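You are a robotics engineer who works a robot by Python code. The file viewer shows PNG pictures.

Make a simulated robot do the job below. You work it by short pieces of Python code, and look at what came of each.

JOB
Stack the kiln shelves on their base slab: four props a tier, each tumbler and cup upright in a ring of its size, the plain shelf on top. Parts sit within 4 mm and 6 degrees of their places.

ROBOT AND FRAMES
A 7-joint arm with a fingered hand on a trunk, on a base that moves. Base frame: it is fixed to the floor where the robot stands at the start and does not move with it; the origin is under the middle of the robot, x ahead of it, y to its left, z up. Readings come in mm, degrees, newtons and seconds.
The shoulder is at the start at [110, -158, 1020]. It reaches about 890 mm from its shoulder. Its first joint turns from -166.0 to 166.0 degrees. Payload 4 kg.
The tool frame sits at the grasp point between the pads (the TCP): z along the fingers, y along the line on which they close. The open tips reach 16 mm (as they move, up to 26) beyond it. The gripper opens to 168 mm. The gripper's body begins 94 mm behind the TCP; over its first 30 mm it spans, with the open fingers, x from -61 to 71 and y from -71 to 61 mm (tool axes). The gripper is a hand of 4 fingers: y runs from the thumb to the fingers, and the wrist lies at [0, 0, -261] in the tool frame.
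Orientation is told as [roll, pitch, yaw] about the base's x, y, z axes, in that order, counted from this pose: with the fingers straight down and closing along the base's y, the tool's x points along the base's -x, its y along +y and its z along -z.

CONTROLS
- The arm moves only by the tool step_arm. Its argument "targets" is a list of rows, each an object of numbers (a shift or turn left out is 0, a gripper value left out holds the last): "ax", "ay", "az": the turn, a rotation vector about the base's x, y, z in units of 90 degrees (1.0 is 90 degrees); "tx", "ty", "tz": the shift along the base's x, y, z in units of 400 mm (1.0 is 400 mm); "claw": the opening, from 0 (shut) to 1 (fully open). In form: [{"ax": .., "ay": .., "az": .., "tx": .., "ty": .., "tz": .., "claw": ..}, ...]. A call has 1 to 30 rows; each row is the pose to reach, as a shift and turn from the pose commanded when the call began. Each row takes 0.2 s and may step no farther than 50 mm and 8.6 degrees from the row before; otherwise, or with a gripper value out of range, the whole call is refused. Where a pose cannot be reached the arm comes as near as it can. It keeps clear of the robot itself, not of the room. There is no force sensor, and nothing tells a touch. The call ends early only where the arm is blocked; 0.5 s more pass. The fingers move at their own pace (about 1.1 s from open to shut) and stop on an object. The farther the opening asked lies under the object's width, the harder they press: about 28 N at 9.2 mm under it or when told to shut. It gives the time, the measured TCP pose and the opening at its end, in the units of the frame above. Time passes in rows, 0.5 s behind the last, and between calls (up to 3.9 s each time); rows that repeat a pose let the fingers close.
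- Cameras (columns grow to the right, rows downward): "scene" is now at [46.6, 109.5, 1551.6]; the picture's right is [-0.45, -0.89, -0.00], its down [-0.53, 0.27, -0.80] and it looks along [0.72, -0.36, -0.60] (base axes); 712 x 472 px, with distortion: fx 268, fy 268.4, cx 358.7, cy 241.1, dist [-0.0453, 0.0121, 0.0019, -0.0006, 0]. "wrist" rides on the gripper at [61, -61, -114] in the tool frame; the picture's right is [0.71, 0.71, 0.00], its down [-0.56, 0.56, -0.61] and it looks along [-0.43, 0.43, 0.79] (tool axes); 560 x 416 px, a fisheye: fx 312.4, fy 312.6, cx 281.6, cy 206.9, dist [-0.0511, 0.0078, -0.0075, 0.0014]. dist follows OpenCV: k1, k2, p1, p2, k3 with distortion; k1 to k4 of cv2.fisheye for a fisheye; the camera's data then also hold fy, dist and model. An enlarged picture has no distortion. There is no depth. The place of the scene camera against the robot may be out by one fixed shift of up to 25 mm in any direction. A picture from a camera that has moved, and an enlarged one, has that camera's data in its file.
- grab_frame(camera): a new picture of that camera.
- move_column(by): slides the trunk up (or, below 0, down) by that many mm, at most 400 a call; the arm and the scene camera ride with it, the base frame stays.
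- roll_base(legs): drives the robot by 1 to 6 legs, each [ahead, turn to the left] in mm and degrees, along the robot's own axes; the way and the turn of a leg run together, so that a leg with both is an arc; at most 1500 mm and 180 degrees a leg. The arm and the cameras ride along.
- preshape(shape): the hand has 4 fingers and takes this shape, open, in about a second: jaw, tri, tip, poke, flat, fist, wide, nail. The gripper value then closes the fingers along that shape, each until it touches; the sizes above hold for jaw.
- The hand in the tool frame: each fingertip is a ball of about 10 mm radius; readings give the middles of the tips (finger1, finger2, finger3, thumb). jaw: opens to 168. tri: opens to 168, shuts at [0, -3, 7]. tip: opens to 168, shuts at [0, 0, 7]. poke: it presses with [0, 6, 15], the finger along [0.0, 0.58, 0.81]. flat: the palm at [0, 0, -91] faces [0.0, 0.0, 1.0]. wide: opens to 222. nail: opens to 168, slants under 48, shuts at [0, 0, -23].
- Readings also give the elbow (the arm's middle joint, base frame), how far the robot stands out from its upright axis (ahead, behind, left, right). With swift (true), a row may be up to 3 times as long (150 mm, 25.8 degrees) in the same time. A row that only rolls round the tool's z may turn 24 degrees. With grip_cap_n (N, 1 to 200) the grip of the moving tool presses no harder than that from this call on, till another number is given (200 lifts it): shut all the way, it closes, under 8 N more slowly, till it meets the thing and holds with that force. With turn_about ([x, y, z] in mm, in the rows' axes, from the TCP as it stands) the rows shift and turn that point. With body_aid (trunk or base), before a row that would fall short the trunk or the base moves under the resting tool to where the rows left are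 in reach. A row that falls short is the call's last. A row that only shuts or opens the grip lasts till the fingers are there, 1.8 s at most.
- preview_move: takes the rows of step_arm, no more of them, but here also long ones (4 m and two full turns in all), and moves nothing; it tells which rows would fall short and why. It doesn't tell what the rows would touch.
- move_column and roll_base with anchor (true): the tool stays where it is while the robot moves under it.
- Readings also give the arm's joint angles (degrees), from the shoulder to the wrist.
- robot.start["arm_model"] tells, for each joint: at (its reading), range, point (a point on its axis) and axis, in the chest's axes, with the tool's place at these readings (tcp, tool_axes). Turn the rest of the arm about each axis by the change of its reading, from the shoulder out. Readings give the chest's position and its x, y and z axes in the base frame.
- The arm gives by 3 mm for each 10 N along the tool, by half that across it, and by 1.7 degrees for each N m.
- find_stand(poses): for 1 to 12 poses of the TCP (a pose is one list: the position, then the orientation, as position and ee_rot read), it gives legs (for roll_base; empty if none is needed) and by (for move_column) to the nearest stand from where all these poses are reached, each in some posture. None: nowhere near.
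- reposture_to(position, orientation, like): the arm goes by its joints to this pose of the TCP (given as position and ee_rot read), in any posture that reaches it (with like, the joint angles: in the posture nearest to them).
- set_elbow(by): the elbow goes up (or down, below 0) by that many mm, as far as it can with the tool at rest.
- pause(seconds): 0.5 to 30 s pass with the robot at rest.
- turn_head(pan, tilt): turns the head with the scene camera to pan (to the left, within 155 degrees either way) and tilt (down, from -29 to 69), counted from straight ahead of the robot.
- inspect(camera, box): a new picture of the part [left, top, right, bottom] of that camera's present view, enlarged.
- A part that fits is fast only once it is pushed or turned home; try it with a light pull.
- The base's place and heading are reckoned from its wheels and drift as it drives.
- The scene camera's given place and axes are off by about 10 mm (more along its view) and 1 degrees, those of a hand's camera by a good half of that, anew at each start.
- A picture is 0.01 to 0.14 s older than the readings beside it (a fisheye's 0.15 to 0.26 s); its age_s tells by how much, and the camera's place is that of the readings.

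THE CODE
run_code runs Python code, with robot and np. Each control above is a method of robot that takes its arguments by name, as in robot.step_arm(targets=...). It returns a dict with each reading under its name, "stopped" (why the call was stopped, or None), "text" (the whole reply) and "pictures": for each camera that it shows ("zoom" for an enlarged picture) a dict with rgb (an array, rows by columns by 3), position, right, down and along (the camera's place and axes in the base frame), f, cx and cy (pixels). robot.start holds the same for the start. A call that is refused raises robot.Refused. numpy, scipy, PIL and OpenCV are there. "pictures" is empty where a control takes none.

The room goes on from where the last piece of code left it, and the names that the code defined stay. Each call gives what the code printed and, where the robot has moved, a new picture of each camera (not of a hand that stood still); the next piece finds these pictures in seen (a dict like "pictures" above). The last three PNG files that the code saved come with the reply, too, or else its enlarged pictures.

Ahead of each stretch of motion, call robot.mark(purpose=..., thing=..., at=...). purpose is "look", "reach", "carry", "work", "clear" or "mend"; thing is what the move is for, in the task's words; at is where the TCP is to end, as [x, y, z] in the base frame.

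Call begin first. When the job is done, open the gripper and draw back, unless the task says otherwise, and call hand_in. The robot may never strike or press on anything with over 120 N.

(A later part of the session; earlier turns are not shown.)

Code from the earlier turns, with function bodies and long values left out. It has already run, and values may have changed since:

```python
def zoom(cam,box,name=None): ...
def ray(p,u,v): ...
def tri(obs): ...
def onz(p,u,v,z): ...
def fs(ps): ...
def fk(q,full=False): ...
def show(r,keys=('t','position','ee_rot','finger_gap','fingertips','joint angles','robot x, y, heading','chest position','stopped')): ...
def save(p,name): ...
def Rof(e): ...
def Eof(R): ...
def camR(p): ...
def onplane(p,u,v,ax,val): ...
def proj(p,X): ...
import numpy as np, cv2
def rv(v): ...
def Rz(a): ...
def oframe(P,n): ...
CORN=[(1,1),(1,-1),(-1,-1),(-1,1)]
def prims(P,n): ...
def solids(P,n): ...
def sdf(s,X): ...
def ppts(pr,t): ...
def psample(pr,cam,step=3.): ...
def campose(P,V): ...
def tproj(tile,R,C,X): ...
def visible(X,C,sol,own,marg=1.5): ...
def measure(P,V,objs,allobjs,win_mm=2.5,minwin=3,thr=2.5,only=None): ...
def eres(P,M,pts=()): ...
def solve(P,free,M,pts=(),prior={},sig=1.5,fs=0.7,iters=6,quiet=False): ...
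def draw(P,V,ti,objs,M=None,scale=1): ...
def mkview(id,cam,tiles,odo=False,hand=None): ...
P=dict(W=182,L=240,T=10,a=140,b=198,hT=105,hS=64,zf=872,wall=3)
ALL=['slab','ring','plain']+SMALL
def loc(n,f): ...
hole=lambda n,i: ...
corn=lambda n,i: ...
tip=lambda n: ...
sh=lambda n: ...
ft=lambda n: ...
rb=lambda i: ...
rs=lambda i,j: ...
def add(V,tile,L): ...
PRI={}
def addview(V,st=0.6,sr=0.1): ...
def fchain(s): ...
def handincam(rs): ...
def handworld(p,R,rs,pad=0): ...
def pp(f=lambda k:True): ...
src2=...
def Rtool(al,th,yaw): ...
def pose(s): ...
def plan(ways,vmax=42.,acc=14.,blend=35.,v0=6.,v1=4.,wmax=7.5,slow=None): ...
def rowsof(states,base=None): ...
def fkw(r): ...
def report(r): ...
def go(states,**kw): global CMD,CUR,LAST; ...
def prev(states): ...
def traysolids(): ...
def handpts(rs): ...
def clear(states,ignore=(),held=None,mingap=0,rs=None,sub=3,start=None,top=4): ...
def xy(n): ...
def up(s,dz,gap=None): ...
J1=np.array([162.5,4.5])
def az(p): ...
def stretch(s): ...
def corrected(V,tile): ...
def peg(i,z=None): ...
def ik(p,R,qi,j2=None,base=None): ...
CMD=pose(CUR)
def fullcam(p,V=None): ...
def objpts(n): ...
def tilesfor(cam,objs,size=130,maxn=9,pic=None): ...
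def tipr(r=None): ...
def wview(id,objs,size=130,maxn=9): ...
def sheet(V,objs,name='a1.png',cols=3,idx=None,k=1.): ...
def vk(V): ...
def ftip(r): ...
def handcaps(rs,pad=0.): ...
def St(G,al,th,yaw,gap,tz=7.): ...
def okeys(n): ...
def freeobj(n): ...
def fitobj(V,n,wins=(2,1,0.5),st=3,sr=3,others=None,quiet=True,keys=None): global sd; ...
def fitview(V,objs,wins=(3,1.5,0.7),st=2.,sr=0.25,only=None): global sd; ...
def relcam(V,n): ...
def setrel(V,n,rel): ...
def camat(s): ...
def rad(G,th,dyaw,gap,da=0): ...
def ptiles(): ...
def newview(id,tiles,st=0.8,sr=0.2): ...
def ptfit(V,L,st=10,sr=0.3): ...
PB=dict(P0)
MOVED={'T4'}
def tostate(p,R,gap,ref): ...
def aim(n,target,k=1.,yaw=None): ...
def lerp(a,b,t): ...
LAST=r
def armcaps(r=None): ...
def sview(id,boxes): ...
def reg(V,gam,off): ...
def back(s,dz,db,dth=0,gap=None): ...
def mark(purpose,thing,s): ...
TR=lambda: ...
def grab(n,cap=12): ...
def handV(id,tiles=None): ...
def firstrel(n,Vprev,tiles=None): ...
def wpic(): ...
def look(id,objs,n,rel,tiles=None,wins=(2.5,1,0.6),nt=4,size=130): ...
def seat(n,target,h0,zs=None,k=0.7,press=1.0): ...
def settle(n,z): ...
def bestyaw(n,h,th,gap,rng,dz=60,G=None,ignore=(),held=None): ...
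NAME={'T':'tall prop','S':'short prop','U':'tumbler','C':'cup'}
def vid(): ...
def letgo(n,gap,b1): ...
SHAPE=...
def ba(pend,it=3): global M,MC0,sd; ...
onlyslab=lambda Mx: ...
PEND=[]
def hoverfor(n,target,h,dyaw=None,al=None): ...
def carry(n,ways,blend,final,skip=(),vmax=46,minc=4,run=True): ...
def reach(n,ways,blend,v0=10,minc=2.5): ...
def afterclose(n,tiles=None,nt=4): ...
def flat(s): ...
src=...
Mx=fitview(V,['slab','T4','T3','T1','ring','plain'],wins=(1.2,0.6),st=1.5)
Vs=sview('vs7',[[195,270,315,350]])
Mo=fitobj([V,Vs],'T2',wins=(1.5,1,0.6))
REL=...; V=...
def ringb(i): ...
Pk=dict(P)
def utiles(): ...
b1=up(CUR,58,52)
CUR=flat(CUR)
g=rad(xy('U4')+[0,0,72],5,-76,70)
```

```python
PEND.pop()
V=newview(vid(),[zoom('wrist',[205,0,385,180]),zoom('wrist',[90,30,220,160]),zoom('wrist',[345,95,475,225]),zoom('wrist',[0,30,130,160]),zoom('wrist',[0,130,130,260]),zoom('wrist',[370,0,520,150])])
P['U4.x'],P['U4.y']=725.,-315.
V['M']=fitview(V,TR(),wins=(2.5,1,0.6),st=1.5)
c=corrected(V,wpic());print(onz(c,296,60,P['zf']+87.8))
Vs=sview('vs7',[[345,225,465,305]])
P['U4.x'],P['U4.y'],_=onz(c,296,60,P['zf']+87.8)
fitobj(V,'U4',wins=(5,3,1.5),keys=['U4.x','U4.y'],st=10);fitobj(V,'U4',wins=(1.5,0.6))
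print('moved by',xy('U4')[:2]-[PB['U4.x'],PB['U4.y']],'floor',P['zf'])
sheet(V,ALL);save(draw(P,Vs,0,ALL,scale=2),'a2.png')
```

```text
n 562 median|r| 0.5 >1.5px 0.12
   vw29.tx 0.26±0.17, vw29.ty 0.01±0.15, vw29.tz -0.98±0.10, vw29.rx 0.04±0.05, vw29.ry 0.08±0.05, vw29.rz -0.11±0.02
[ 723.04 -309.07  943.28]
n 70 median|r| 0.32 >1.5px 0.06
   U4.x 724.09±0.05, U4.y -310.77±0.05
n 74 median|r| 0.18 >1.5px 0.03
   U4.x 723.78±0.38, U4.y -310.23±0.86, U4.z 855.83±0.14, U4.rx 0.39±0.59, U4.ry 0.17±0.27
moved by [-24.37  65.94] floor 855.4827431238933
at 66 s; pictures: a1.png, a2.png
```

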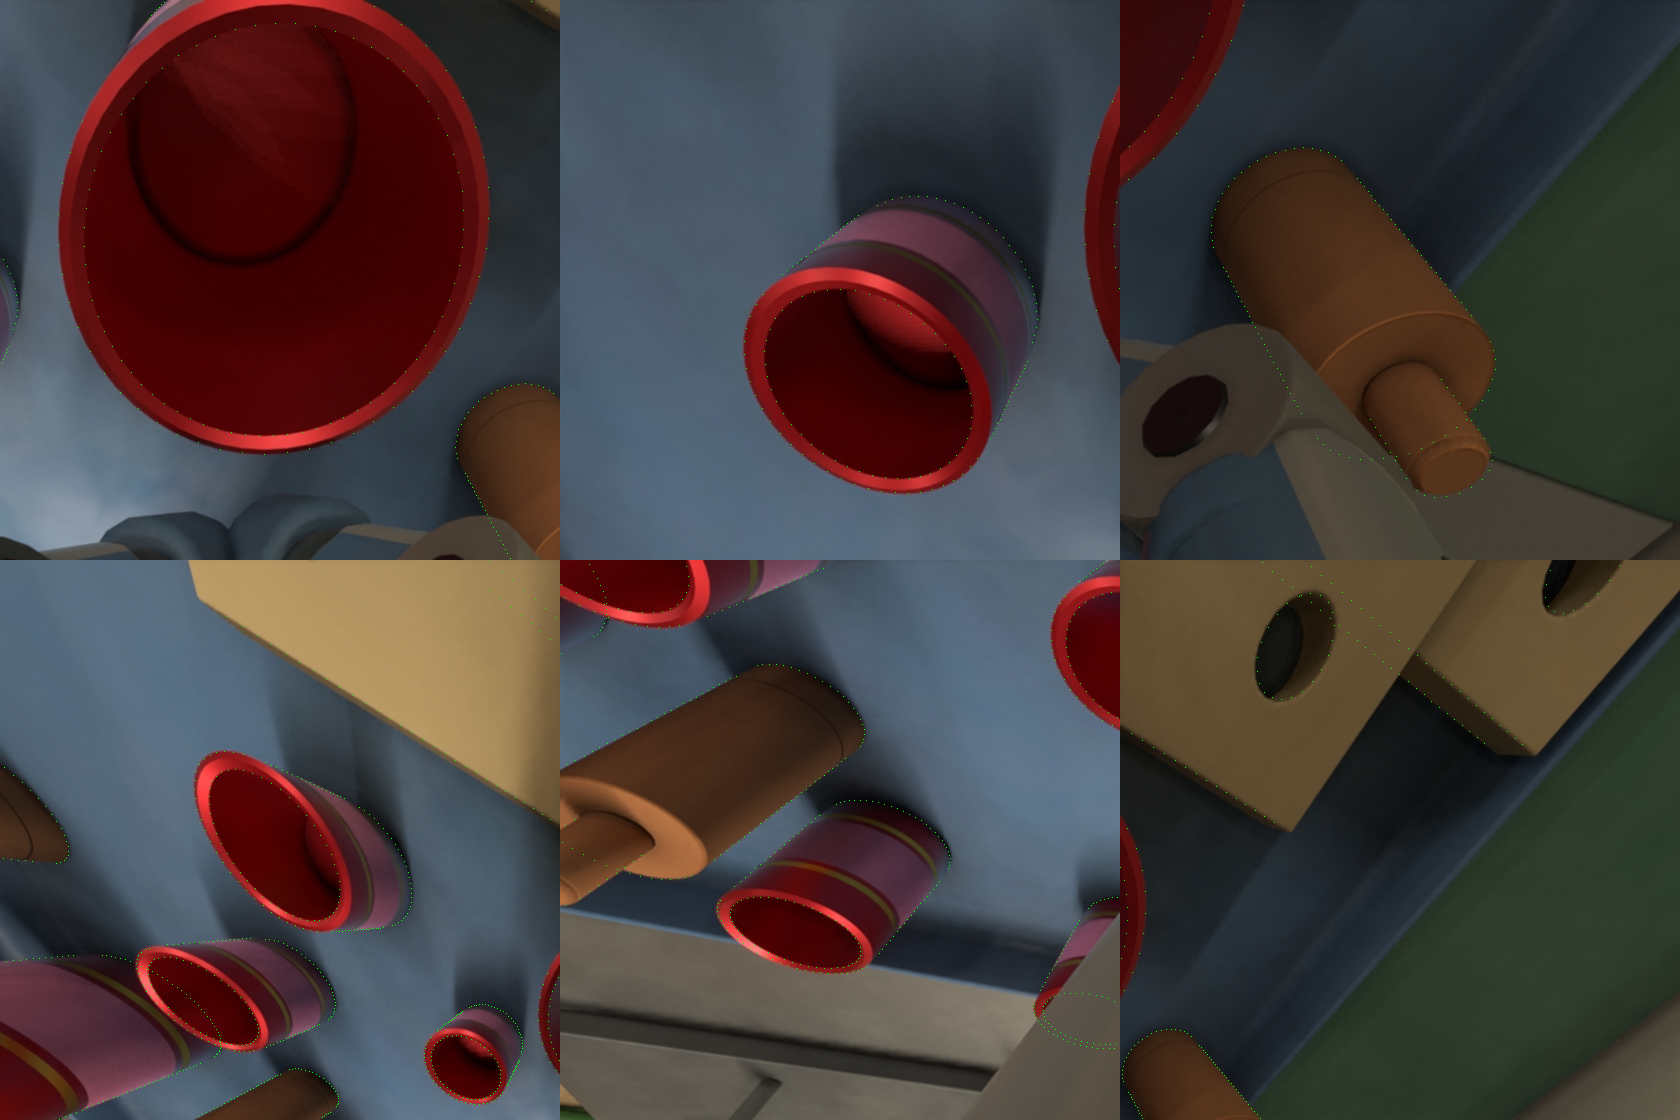

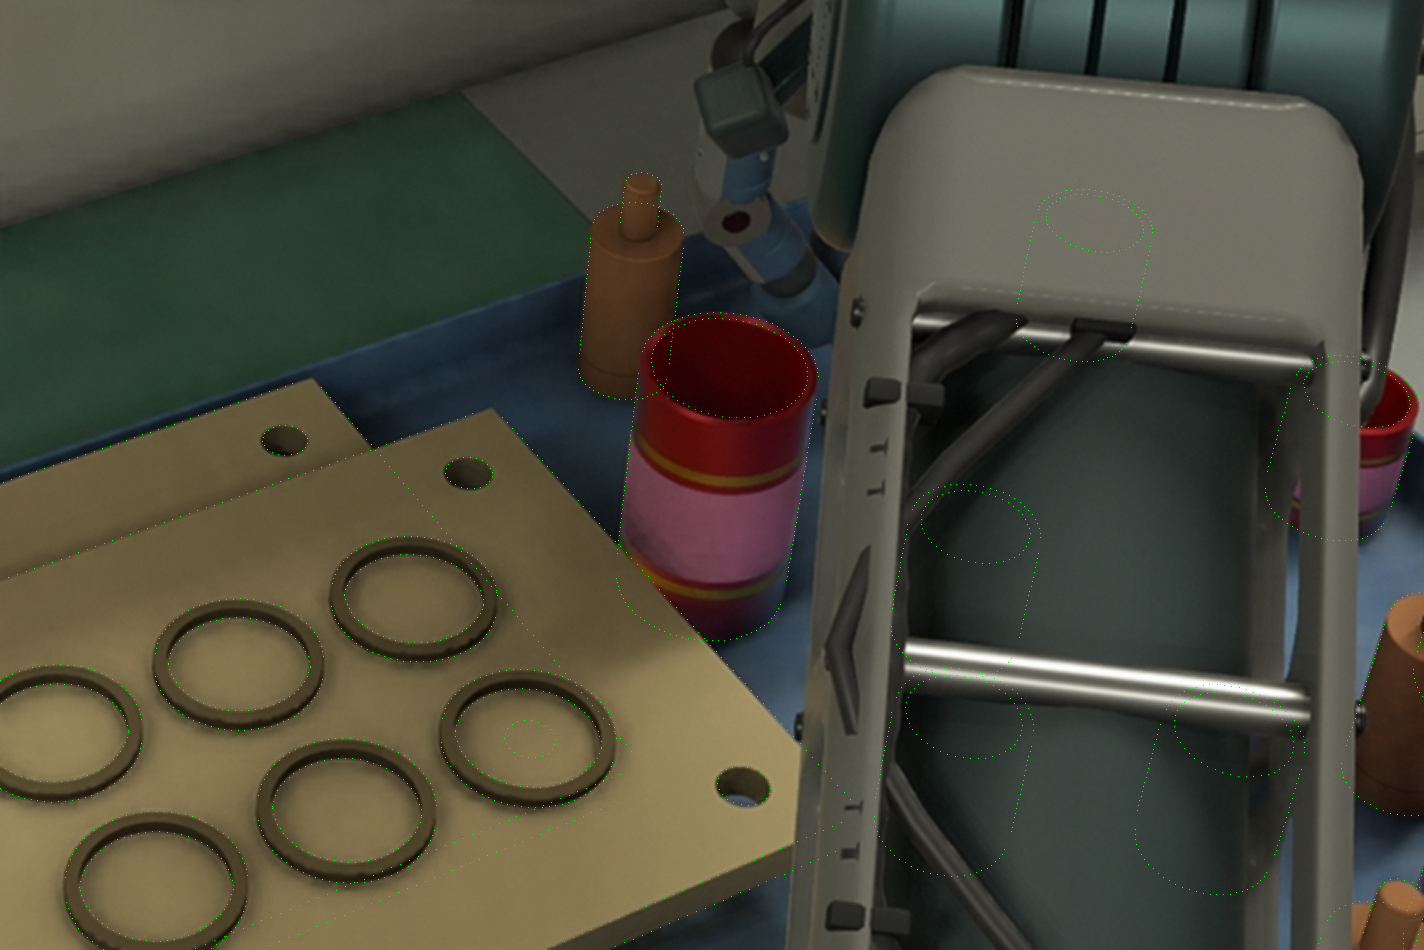

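```python
P['U4.x'],P['U4.y']=724.0,-310.6;settle('U4',P['zf'])
g=rad(xy('U4')+[0,0,72],5,-76,70)
c=CUR.copy();c[6]=0
path=plan([c,up(c,52,70),up(g,52),g],blend=[20,20],vmax=30);print(len(path),clear(path,start=c));prev(path)
robot.mark(purpose='mend',thing='tumbler',at=pose(g)[0].round(1).tolist())
go(np.vstack([path,g,g]))
def precheck(n,tiles,nt=3):
    V=newview(vid(),tiles()+tilesfor('wrist',[k for k in TR() if k!=n] or [n],140,nt,pic=wpic()))
    V['M']=fitview(V,[k for k in TR() if k!=n],wins=(2.5,1,0.6),st=1.5);old=xy(n)
    Mo=fitobj(V,n,wins=(3,1.5,0.6),keys=[n+'.x',n+'.y']);res=np.median(np.abs(eres(P,Mo)));npt=sum(len(m['t']) for m in Mo)
    R,C=campose(P,V);Rt=CMD[1];G=C-Rt@np.array([63.7,-60.5,-112.4-7]);d=xy(n)-G
    print('   object - map',xy(n)-old,'object - finger centre',d,'pts',npt,'res',round(res,2));return V,d,(res<0.8 and npt>25)
V,d,ok=precheck('U4',utiles);sheet(V,ALL)
```

```text
8 [('U4', 8.2), ('ring', 23.1), ('C4', 25.0), ('S4', 35.8)]
preview: every row is in reach | fingertips at the last pose, as now bent (base frame): [[727.0, -299.0, 926.0], [732.0, -313.0, 927.0], [721.0, -322.0, 927.0], [717.0, -309.0, 927.0]]
t 67.9 stopped None | cmd [ 723.47 -310.3   934.46] | read-cmd [-0.77  0.   -1.36] [ 0.1   0.34 -0.06] | fk-cmd [-0.6   0.83 -0.31] [0.09 0.31 0.02]
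   gap 68.1 [[44.5, -0.7, 6.5], [0.5, 43.6, 7.2], [-44.3, -0.4, 7.3], [0.0, -43.7, 7.7]] q [33.7, -2.0, 36.0, 80.9, 0.2, 58.4, -13.7] chest z 1100.6
   NOTE ["joints allow a turn about the tool's z of: [190.0, -160.0]"]
n 256 median|r| 0.49 >1.5px 0.07
   vw30.tx -1.00±0.22, vw30.ty -0.21±0.14, vw30.tz -0.63±0.15, vw30.rx 0.06±0.05, vw30.ry -0.02±0.05, vw30.rz -0.01±0.03
n 130 median|r| 0.56 >1.5px 0.18
   U4.x 723.94±0.06, U4.y -311.04±0.06
   object - map [-0.06 -0.44  0.  ] object - finger centre [ -0.09  -1.01 -70.56] pts 130 res 0.56
at 68 s; pictures: scene, wrist, a1.png
```

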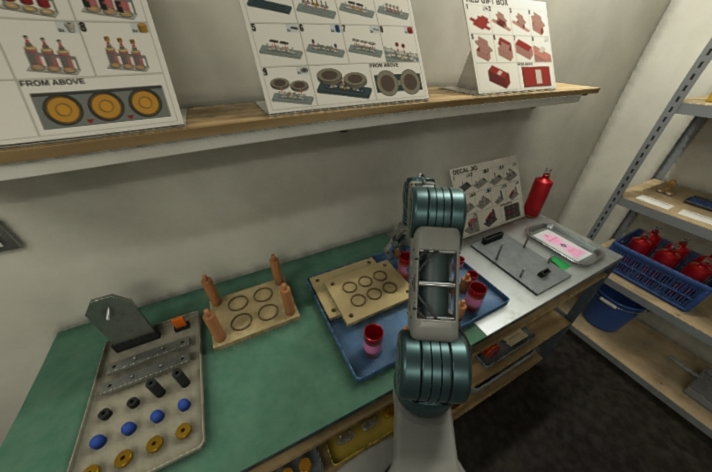

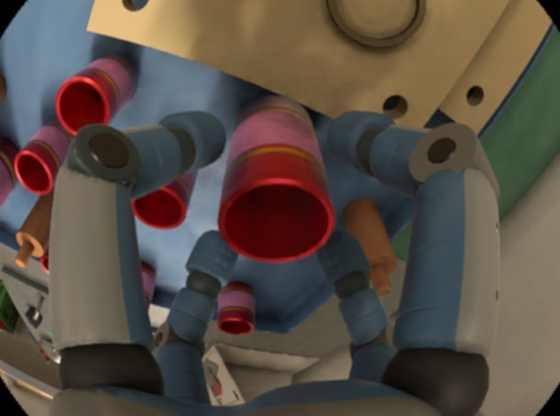

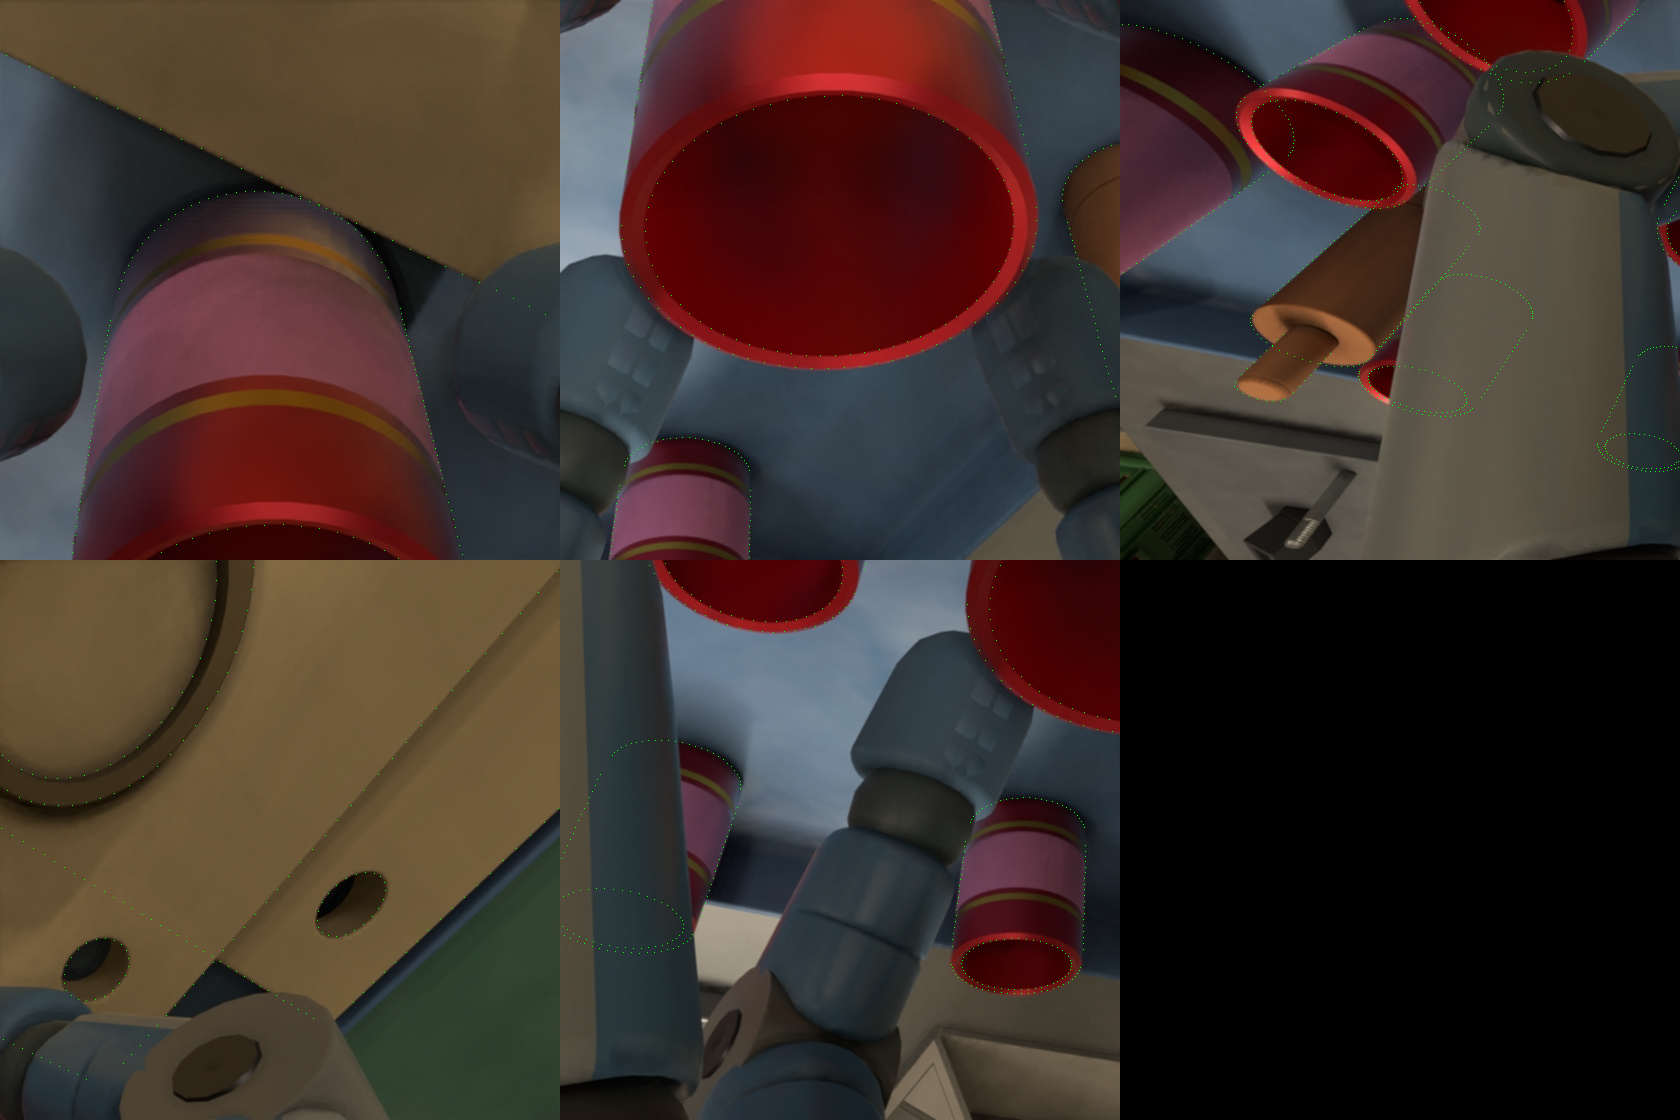

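```python
def grab(n,gap=0,cap=12):
    r=go([up(CUR,0,gap)],grip_cap_n=cap);MOVED.add(n);freeobj(n)
grab('U4',45)
V,REL=afterclose('U4',utiles,3);sheet(V,ALL,idx=[0,1,3])
```

```text
t 69.5 stopped None | cmd [ 723.47 -310.3   934.46] | read-cmd [ 0.73  0.1  -0.76] [ 0.1   0.34 -0.06] | fk-cmd [-0.08  0.67 -0.43] [0.04 0.23 0.02]
   gap 50.3 [[30.9, -1.1, 6.0], [-0.4, 31.9, 6.0], [-33.2, -0.4, 5.6], [0.3, -32.4, 5.7]] q [33.7, -2.0, 36.0, 80.9, 0.2, 58.3, -13.7] chest z 1100.5
   NOTE ["joints allow a turn about the tool's z of: [190.0, -160.0]"]
n 389 median|r| 0.48 >1.5px 0.12
   vw31.tx -1.46±0.22, vw31.ty -1.23±0.18, vw31.tz -0.61±0.12, vw31.rx 0.08±0.07, vw31.ry -0.01±0.06, vw31.rz -0.00±0.02
   true-cmd camera [ 0.77  1.35 -2.13]
n 99 median|r| 0.34 >1.5px 0.1
   U4.x 725.00±0.18, U4.y -309.38±0.17, U4.z 856.17±0.14, U4.rx -0.18±0.10, U4.ry -0.57±0.12
   grip point - object [-1.   -1.22 71.32]
at 69 s; pictures: scene, wrist, a1.png
```

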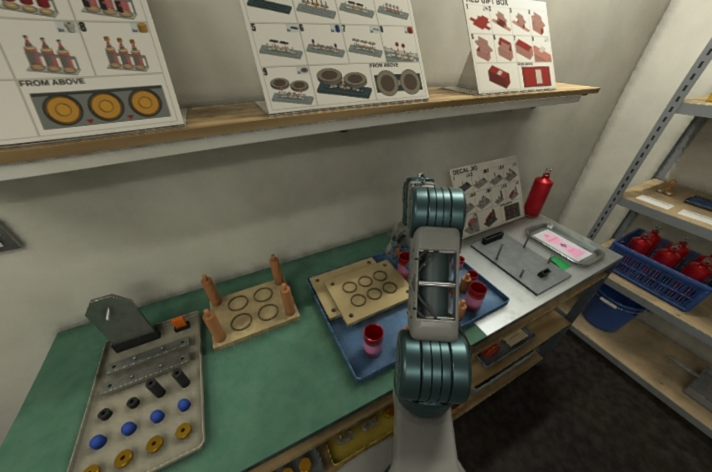

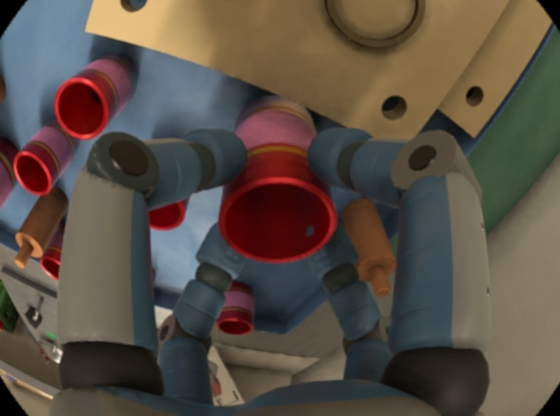

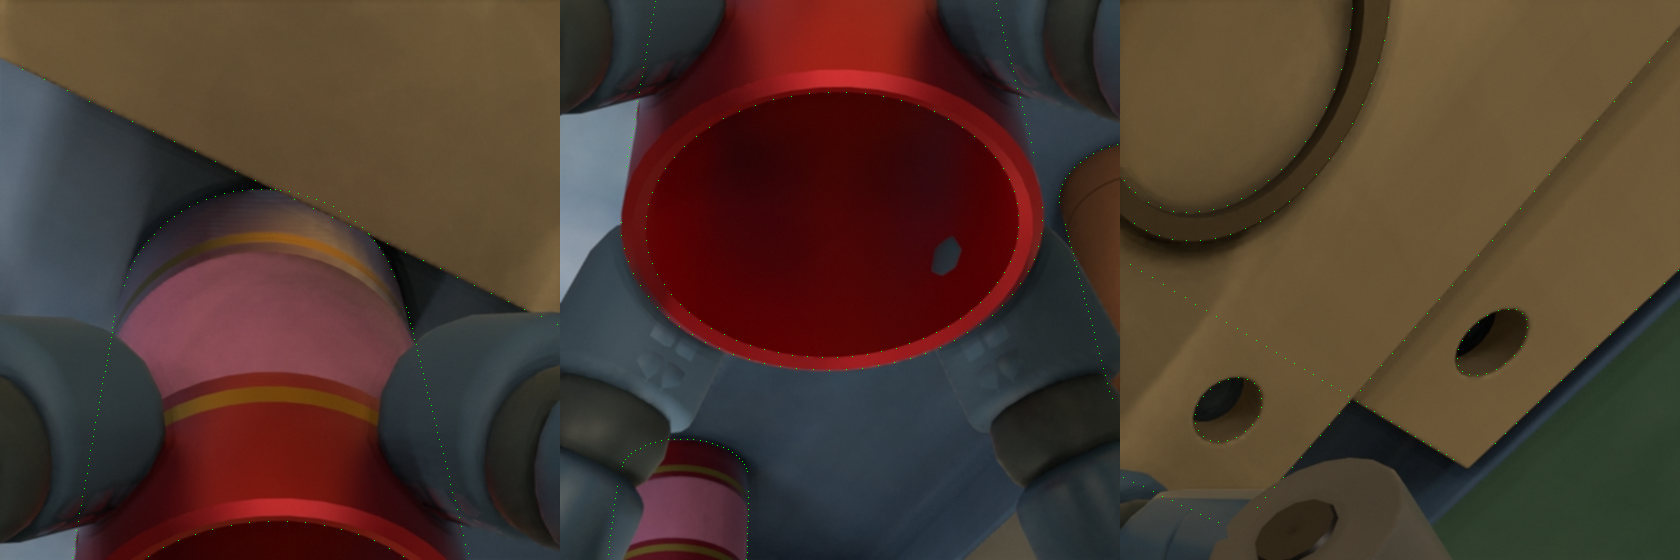

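```python
def slabxy(x,y,z=0):
    R,C=oframe(P,'slab');return C+R@np.array([x,y,z])
gh=CUR[2]-P['U4.z'];hov=hoverfor('U4',ringb(0),13)
ways=[up(CUR,70),rad(slabxy(-5,-230,gh+64),5,-76,0),rad(slabxy(0,-50,gh+62),5,-76,0),up(hov,42),hov]
path=carry('U4',ways,[20,60,40,22],up(hov,-13),run=False)
print(clear([up(hov,z) for z in (0,-13)],held=('U4',gh,'slab'),mingap=48),hov)
```

```text
18 [('~ring', 11.4), ('~slab', 13.0), ('T4', 14.8), ('T2', 21.6), ('T3', 27.6)] stretch 529
every row is in reach
Traceback (most recent call last):
  File "code60", line 6, in <module>
    print(clear([up(hov,z) for z in (0,-13)],held=('U4',gh,'slab'),mingap=48),hov)
          ~~~~~^^^^^^^^^^^^^^^^^^^^^^^^^^^^^^^^^^^^^^^^^^^^^^^^^^^^^^^^^^^^^^
ValueError: too many values to unpack (expected 2)
at 69 s; pictures: scene, wrist
```

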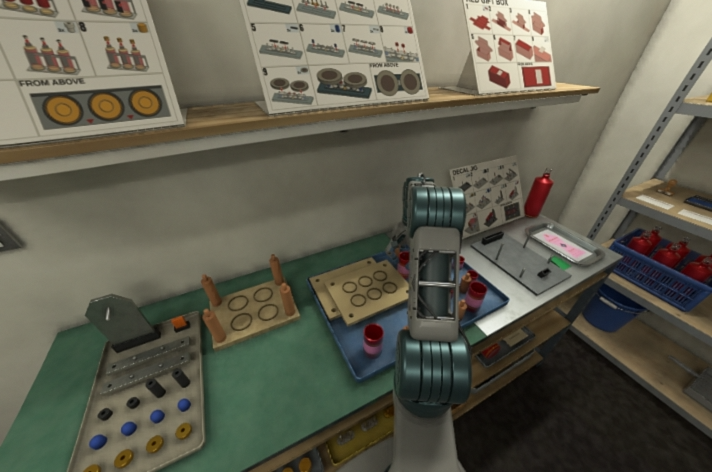

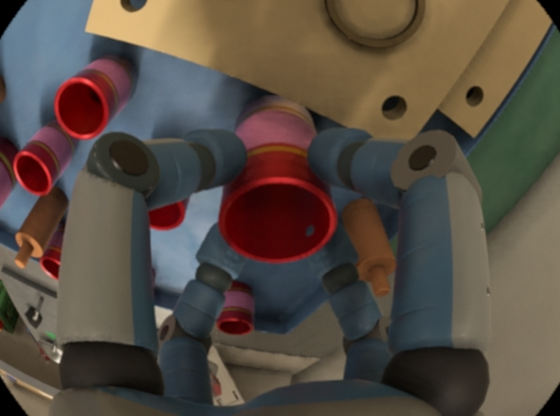

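```python
src2=src2.replace("n,gh=held;","n,gh=held[:2];")
_c=src2[src2.index('def clear('):src2.index('def xy(')];exec(_c)
print(clear([up(hov,z) for z in (0,-13)],held=('U4',gh,'slab'),mingap=62),hov)
carry('U4',ways,[20,60,40,22],up(hov,-13))
PR=['T1','T2','T3','T4']
V,REL=look(vid(),['slab']+PR,'U4',REL,tiles=utiles);print('offset',xy('U4')-ringb(0));sheet(V,['slab','U4']+PR)
```

```text
[('T4', 11.5), ('~T4', 29.7), ('T1', 47.0), ('slab', 57.3)] [812.3  256.32 955.53  21.31   5.   -54.69   0.     7.  ]
18 [('~ring', 11.4), ('~slab', 13.0), ('T4', 14.8), ('T2', 21.6), ('T3', 27.6)] stretch 529
every row is in reach
t 73.5 stopped None | cmd [811.73 256.09 962.5 ] | read-cmd [ 0.17 -1.29 -0.4 ] [ 0.31 -0.08  0.05] | fk-cmd [ 0.84 -1.28  0.04] [ 0.27  0.03 -0.  ]
   gap 50.3 [[30.9, -1.1, 6.0], [-0.4, 31.9, 6.0], [-31.7, -0.2, 6.4], [-0.4, -31.9, 4.6]] q [-7.1, -14.4, 49.3, 52.2, 0.0, 73.4, -10.9] chest z 1100.6
   NOTE ["joints allow a turn about the tool's z of: [190.0, -160.0]"]
n 349 median|r| 0.39 >1.5px 0.05
   vw32.tx -0.16±0.29, vw32.ty -0.62±0.34, vw32.tz 0.28±0.17, vw32.rx -0.03±0.09, vw32.ry 0.21±0.08, vw32.rz -0.05±0.04
n 100 median|r| 0.33 >1.5px 0.08
   U4.x 813.15±0.17, U4.y 256.47±0.18, U4.z 884.89±0.16, U4.rx 0.41±0.12, U4.ry -0.37±0.11
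   rel change [-0.21  0.19  0.18]
offset [ 1.16 -1.4  13.68]
at 74 s; pictures: scene, wrist, a1.png
```

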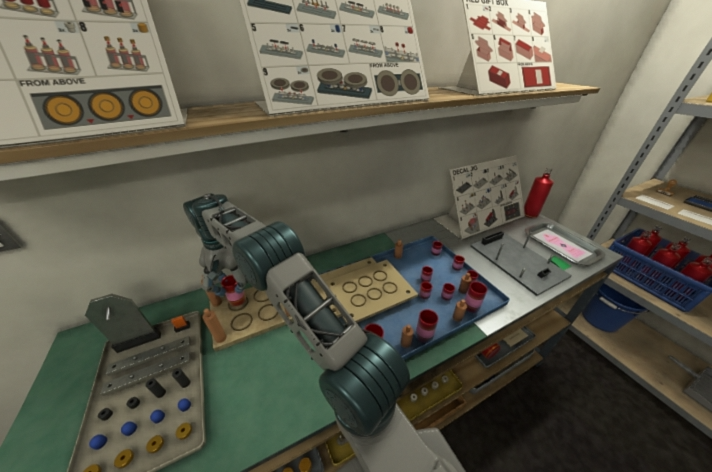

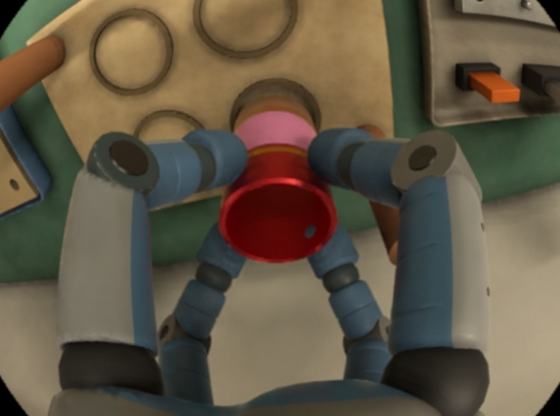

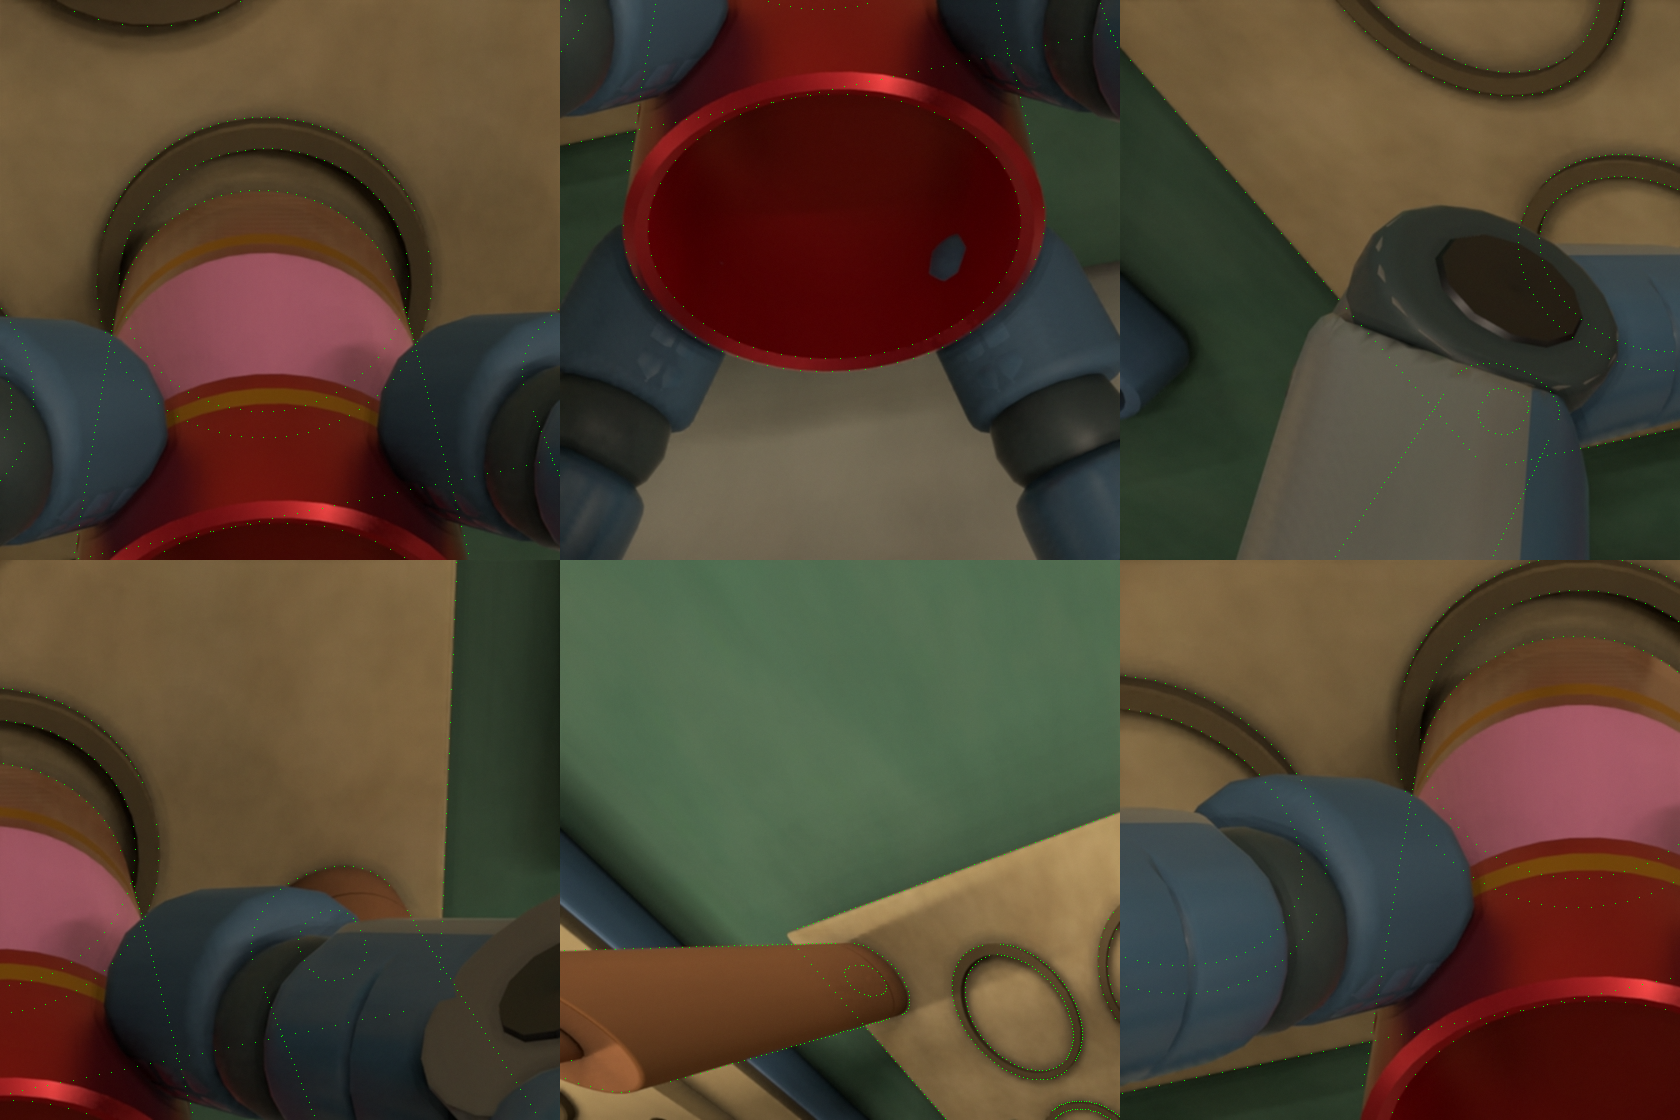

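```python
r=seat('U4',ringb(0),13.7,zs=[10.5,7.5,4.5,1.5,-0.6,-0.6],k=0.6)
V,REL=look(vid(),['slab']+PR,'U4',REL,tiles=utiles);print('offset',xy('U4')-ringb(0));sheet(V,['slab','U4'],idx=[0,1,3])
```

```text
t 75.0 stopped None | cmd [810.88 257.83 948.23] | read-cmd [1.22 0.07 0.97] [ 0.11 -0.01 -0.07] | fk-cmd [ 0.15 -0.84  1.29] [ 0.05  0.02 -0.18]
   gap 50.3 [[30.9, -1.1, 6.0], [-0.4, 31.9, 6.0], [-31.7, -0.2, 6.4], [0.7, -30.0, 5.1]] q [-7.3, -14.8, 50.2, 53.2, 1.3, 71.9, -11.4] chest z 1100.6
   NOTE ["joints allow a turn about the tool's z of: [190.0, -160.0]"]
n 337 median|r| 0.42 >1.5px 0.09
   vw33.tx -1.47±0.26, vw33.ty -1.41±0.30, vw33.tz -0.23±0.18, vw33.rx 0.08±0.08, vw33.ry 0.16±0.07, vw33.rz -0.09±0.04
n 101 median|r| 0.35 >1.5px 0.13
   U4.x 811.36±0.15, U4.y 257.94±0.17, U4.z 872.41±0.15, U4.rx -0.05±0.12, U4.ry -0.18±0.10
   rel change [-0.04  0.04 -0.22]
offset [-0.64  0.07  1.2 ]
at 75 s; pictures: scene, wrist, a1.png
```

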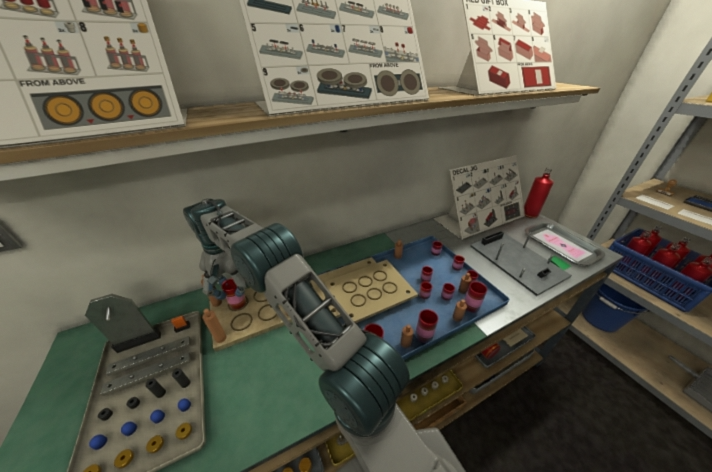

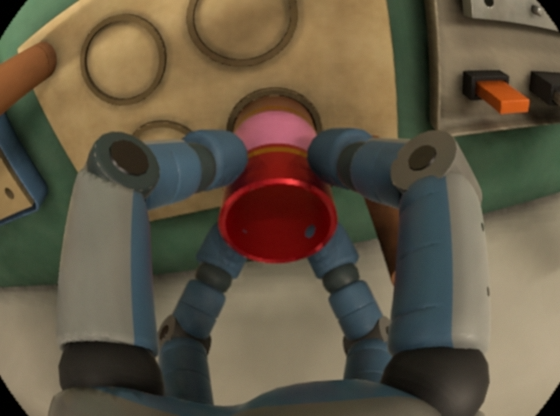

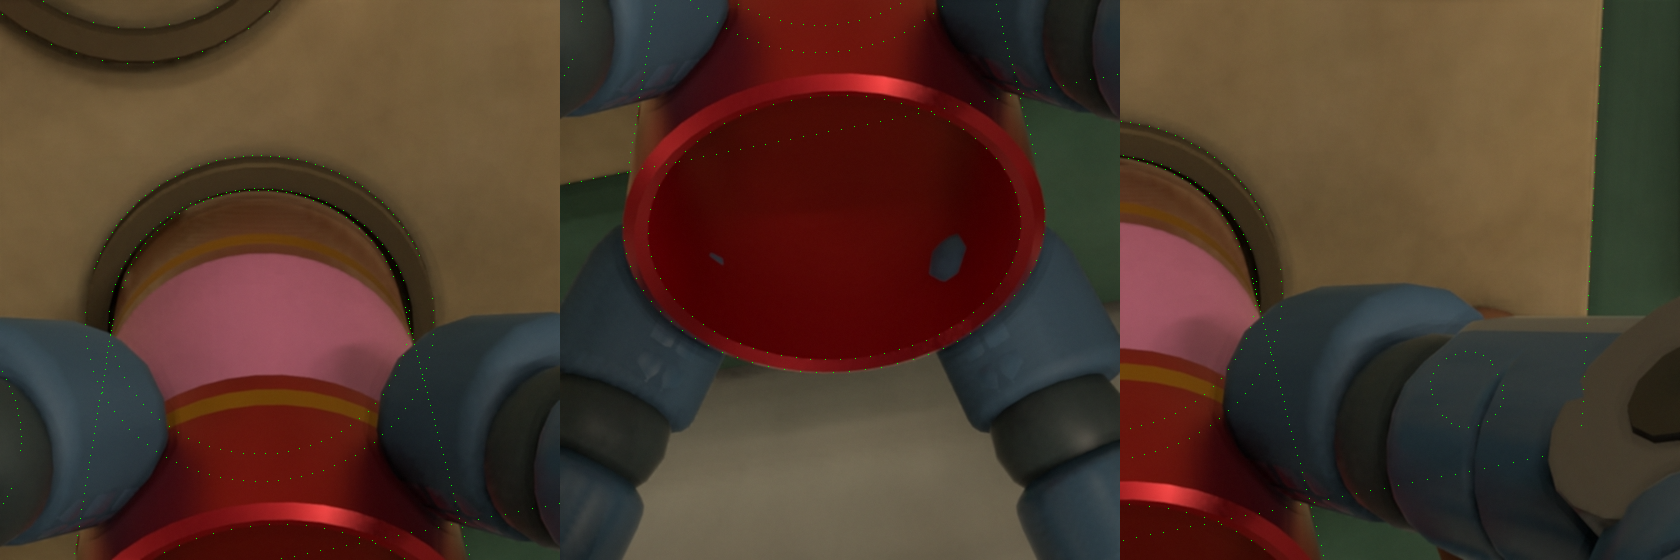

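```python
def letgo(n,gap,b1,minc=3):
    op=up(CUR,0,gap);path=np.vstack([op,plan([op,b1],v1=10)]);c=clear(path);print('letgo',c);assert c[0][1]>minc
    t=robot.preview_move(targets=rowsof(path))['text'];assert t.startswith('every row'),t
    mark('clear',NAME[n[0]],b1);return go(path)
def reach(n,ways,blend,v0=10,minc=2.5):
    path=plan([CUR]+ways,vmax=46,blend=blend,v0=v0);c=clear(path,start=CUR);print(len(path),c);assert c[0][1]>minc,c
    t=robot.preview_move(targets=rowsof(path))['text'];assert t.startswith('every row'),t
    mark('reach',NAME[n[0]],ways[-1]);go(np.vstack([path,path[-1],path[-1]]))
settle('U4',P['slab.z'])
letgo('U4',64,back(CUR,74,3,1,64))
g=rad(xy('U3')+[0,0,72],0,-92,68)
reach('U3',[rad([700,40,1022],3,-80,68),rad([560,-330,1010],0,-90,68),up(g,66),g],[80,80,28])
V,d,ok=precheck('U3',utiles);sheet(V,ALL)
```

```text
letgo [('U4', 4.8), ('T4', 9.4), ('T1', 45.6), ('slab', 56.2)]
t 77.2 stopped None | cmd [ 807.93  256.78 1022.22] | read-cmd [ 0.67  0.42 -0.12] [-0.1   0.41 -0.05] | fk-cmd [0.41 0.53 0.35] [-0.01  0.35 -0.01]
   gap 63.2 [[41.3, 0.5, 7.8], [0.5, 41.5, 7.5], [-42.4, -0.2, 6.7], [0.1, -40.3, 6.7]] q [-9.9, -11.8, 47.3, 43.8, 3.2, 83.5, -13.9] chest z 1100.5
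   NOTE ["joints allow a turn about the tool's z of: [220.0, -150.0]"]
21 [('U3', 7.3), ('T2', 10.3), ('S2', 14.4), ('S3', 19.3)]
t 81.8 stopped None | cmd [ 507.37 -432.5   934.48] | read-cmd [-1.37  0.1   1.52] [ 0.34 -0.12 -0.28] | fk-cmd [-0.52  0.26  0.7 ] [ 0.27 -0.01 -0.13]
   gap 66.2 [[43.2, 0.5, 7.7], [-0.7, 42.9, 7.6], [-43.1, -0.2, 7.3], [0.5, -42.8, 7.6]] q [51.6, 4.7, 22.9, 101.5, -0.3, 55.8, 0.7] chest z 1100.5
   NOTE ["joints allow a turn about the tool's z of: [180.0, -180.0]"]
n 208 median|r| 0.36 >1.5px 0.12
   vw34.tx -0.98±0.35, vw34.ty -0.33±0.23, vw34.tz -0.49±0.17, vw34.rx 0.07±0.09, vw34.ry 0.10±0.12, vw34.rz -0.05±0.04
n 124 median|r| 0.56 >1.5px 0.12
   U3.x 507.33±0.05, U3.y -432.37±0.06
   object - map [-0.04  0.13  0.  ] object - finger centre [  0.26  -0.33 -71.49] pts 124 res 0.56
at 82 s; pictures: scene, wrist, a1.png
```

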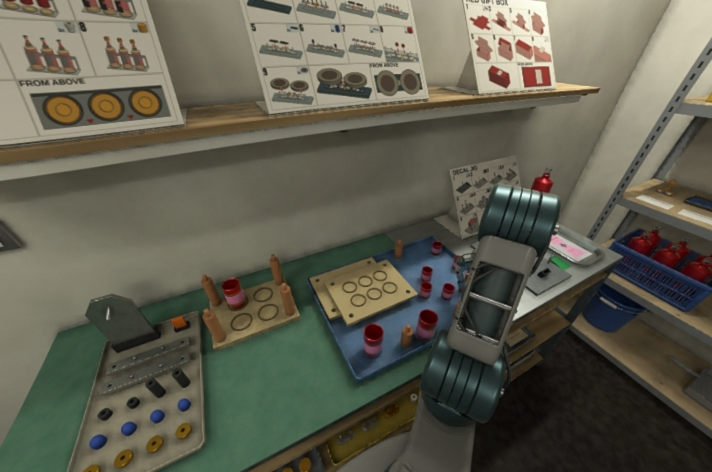

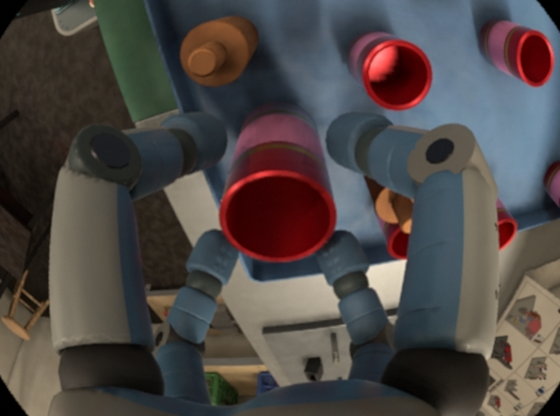

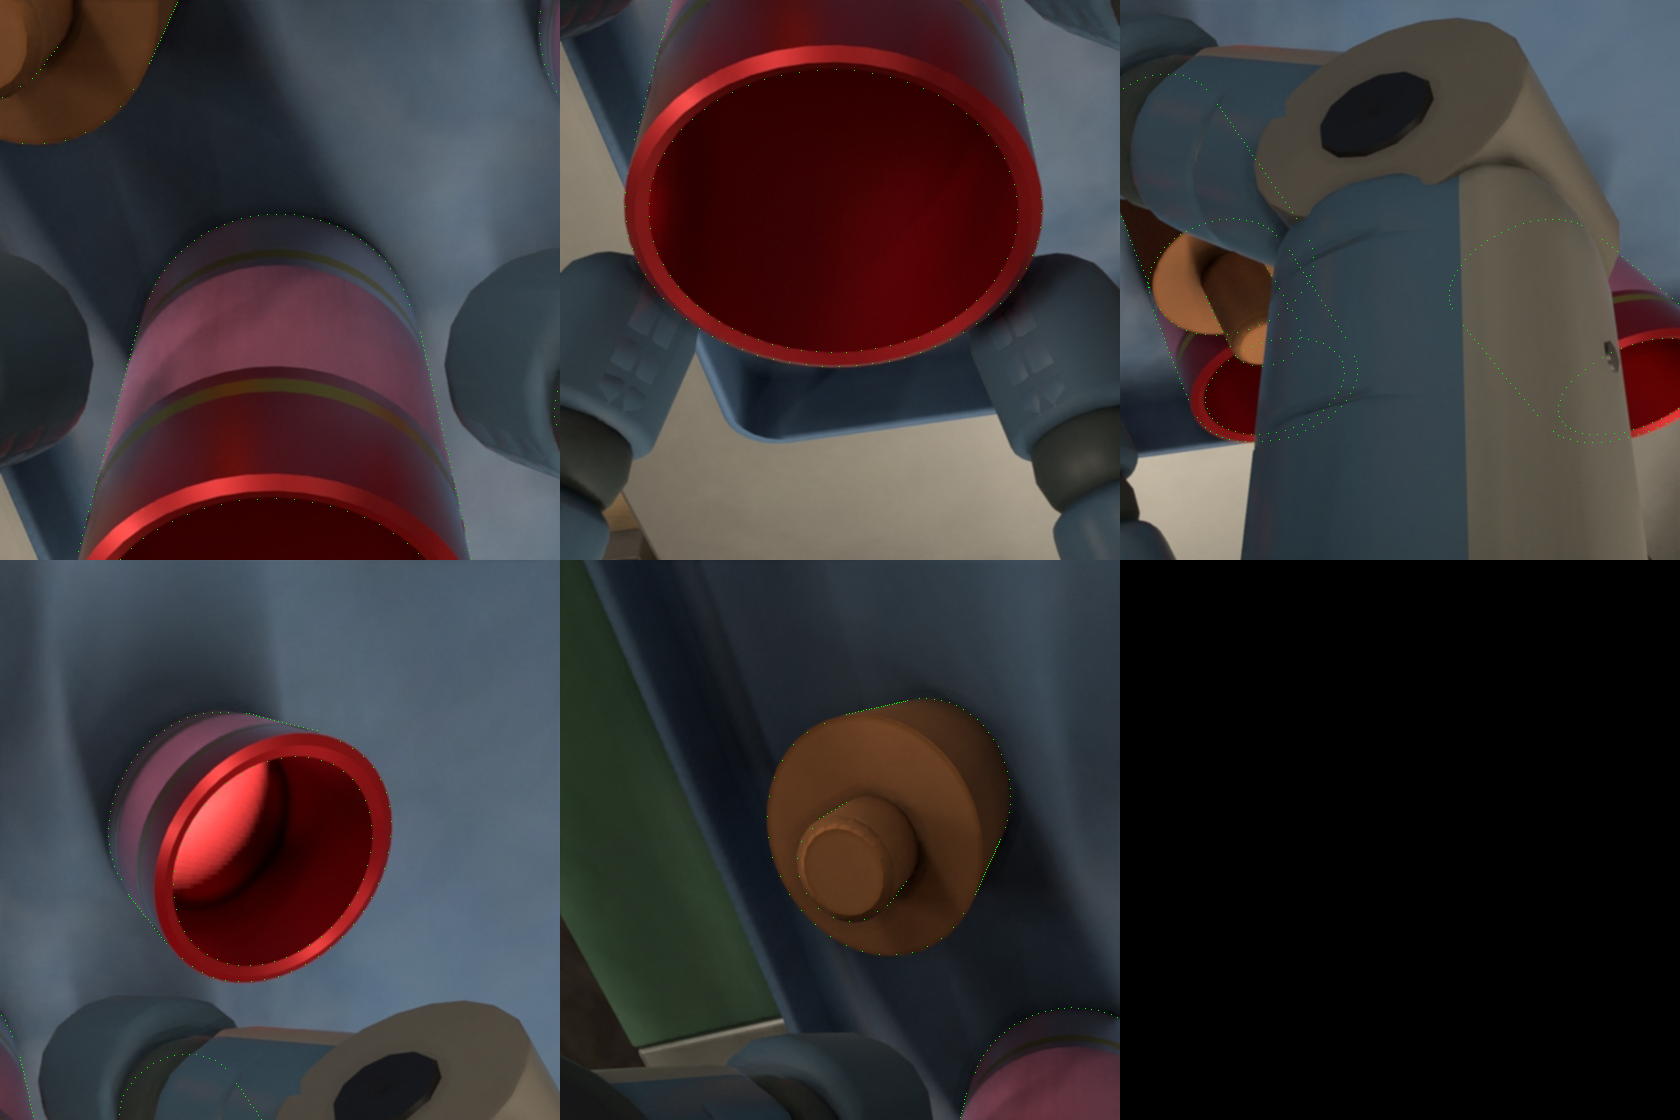

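```python
grab('U3',46);assert LAST['finger_gap']>40
V,REL=afterclose('U3',utiles,3)
gh=CUR[2]-P['U3.z'];hov=hoverfor('U3',ringb(1),13,dyaw=-30-az(ringb(1)))
ways=[up(CUR,100),rad([620,-260,P['zf']+gh+104],0,-75,0),rad(slabxy(0,-150,gh+64),0,-48,0),up(hov,46)+[-14,-12,0,0,0,0,0,0],up(hov,16),hov]
print(clear([up(hov,z) for z in (0,-13)],held=('U3',gh,'slab'),mingap=64))
carry('U3',ways,[35,80,50,22,8],up(hov,-13))
V,REL=look(vid(),['slab','U4']+PR,'U3',REL,tiles=utiles);print('offset',xy('U3')-ringb(1));sheet(V,['slab','U4','U3']+PR)
```

```text
t 83.4 stopped None | cmd [ 507.37 -432.5   934.48] | read-cmd [-1.37  0.1   1.32] [ 0.34 -0.12 -0.28] | fk-cmd [-0.4   0.65  0.17] [ 0.31 -0.05 -0.06]
   gap 49.3 [[31.4, 0.2, 5.2], [-0.2, 32.0, 6.1], [-31.8, 0.0, 6.3], [-0.4, -32.4, 6.5]] q [51.6, 4.7, 22.9, 101.6, -0.4, 55.7, 0.7] chest z 1100.5
   NOTE ["joints allow a turn about the tool's z of: [180.0, -180.0]"]
n 191 median|r| 0.32 >1.5px 0.09
   vw35.tx -0.76±0.36, vw35.ty -0.76±0.24, vw35.tz -0.89±0.17, vw35.rx 0.00±0.09, vw35.ry 0.11±0.13, vw35.rz -0.05±0.04
   true-cmd camera [-0.19  0.03 -1.11]
n 99 median|r| 0.27 >1.5px 0.06
   U3.x 507.21±0.17, U3.y -432.23±0.15, U3.z 855.70±0.15, U3.rx -0.14±0.10, U3.ry 0.12±0.12
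   grip point - object [ 0.15 -0.26 71.79]
[('T3', 10.0), ('U4', 10.7), ('~U4', 27.8), ('~T3', 29.4)]
22 [('T3', 10.3), ('~slab', 13.0), ('~rim', 14.0), ('U4', 16.4), ('~T3', 16.7)] stretch 528
every row is in reach
t 88.4 stopped None | cmd [816.55 178.24 963.  ] | read-cmd [ 0.05 -1.34 -0.5 ] [ 0.12 -0.19 -0.2 ] | fk-cmd [0.19 0.11 0.11] [ 0.09 -0.16 -0.11]
   gap 49.0 [[31.4, 0.2, 5.2], [-0.2, 32.0, 6.1], [-30.8, 0.8, 5.7], [-0.4, -32.4, 6.5]] q [1.4, -17.5, 51.0, 48.8, -0.2, 80.0, -40.7] chest z 1100.2
   NOTE ["joints allow a turn about the tool's z of: [220.0, -170.0]"]
n 361 median|r| 0.51 >1.5px 0.15
   vw36.tx 0.86±0.32, vw36.ty 1.58±0.34, vw36.tz 0.42±0.19, vw36.rx -0.24±0.09, vw36.ry 0.23±0.08, vw36.rz -0.15±0.05
n 94 median|r| 0.36 >1.5px 0.12
   U3.x 817.51±0.14, U3.y 179.37±0.16, U3.z 883.91±0.18, U3.rx -0.01±0.12, U3.ry -0.20±0.09
   rel change [0.31 0.16 0.08]
offset [ 1.14  1.38 12.69]
at 88 s; pictures: scene, wrist, a1.png
```

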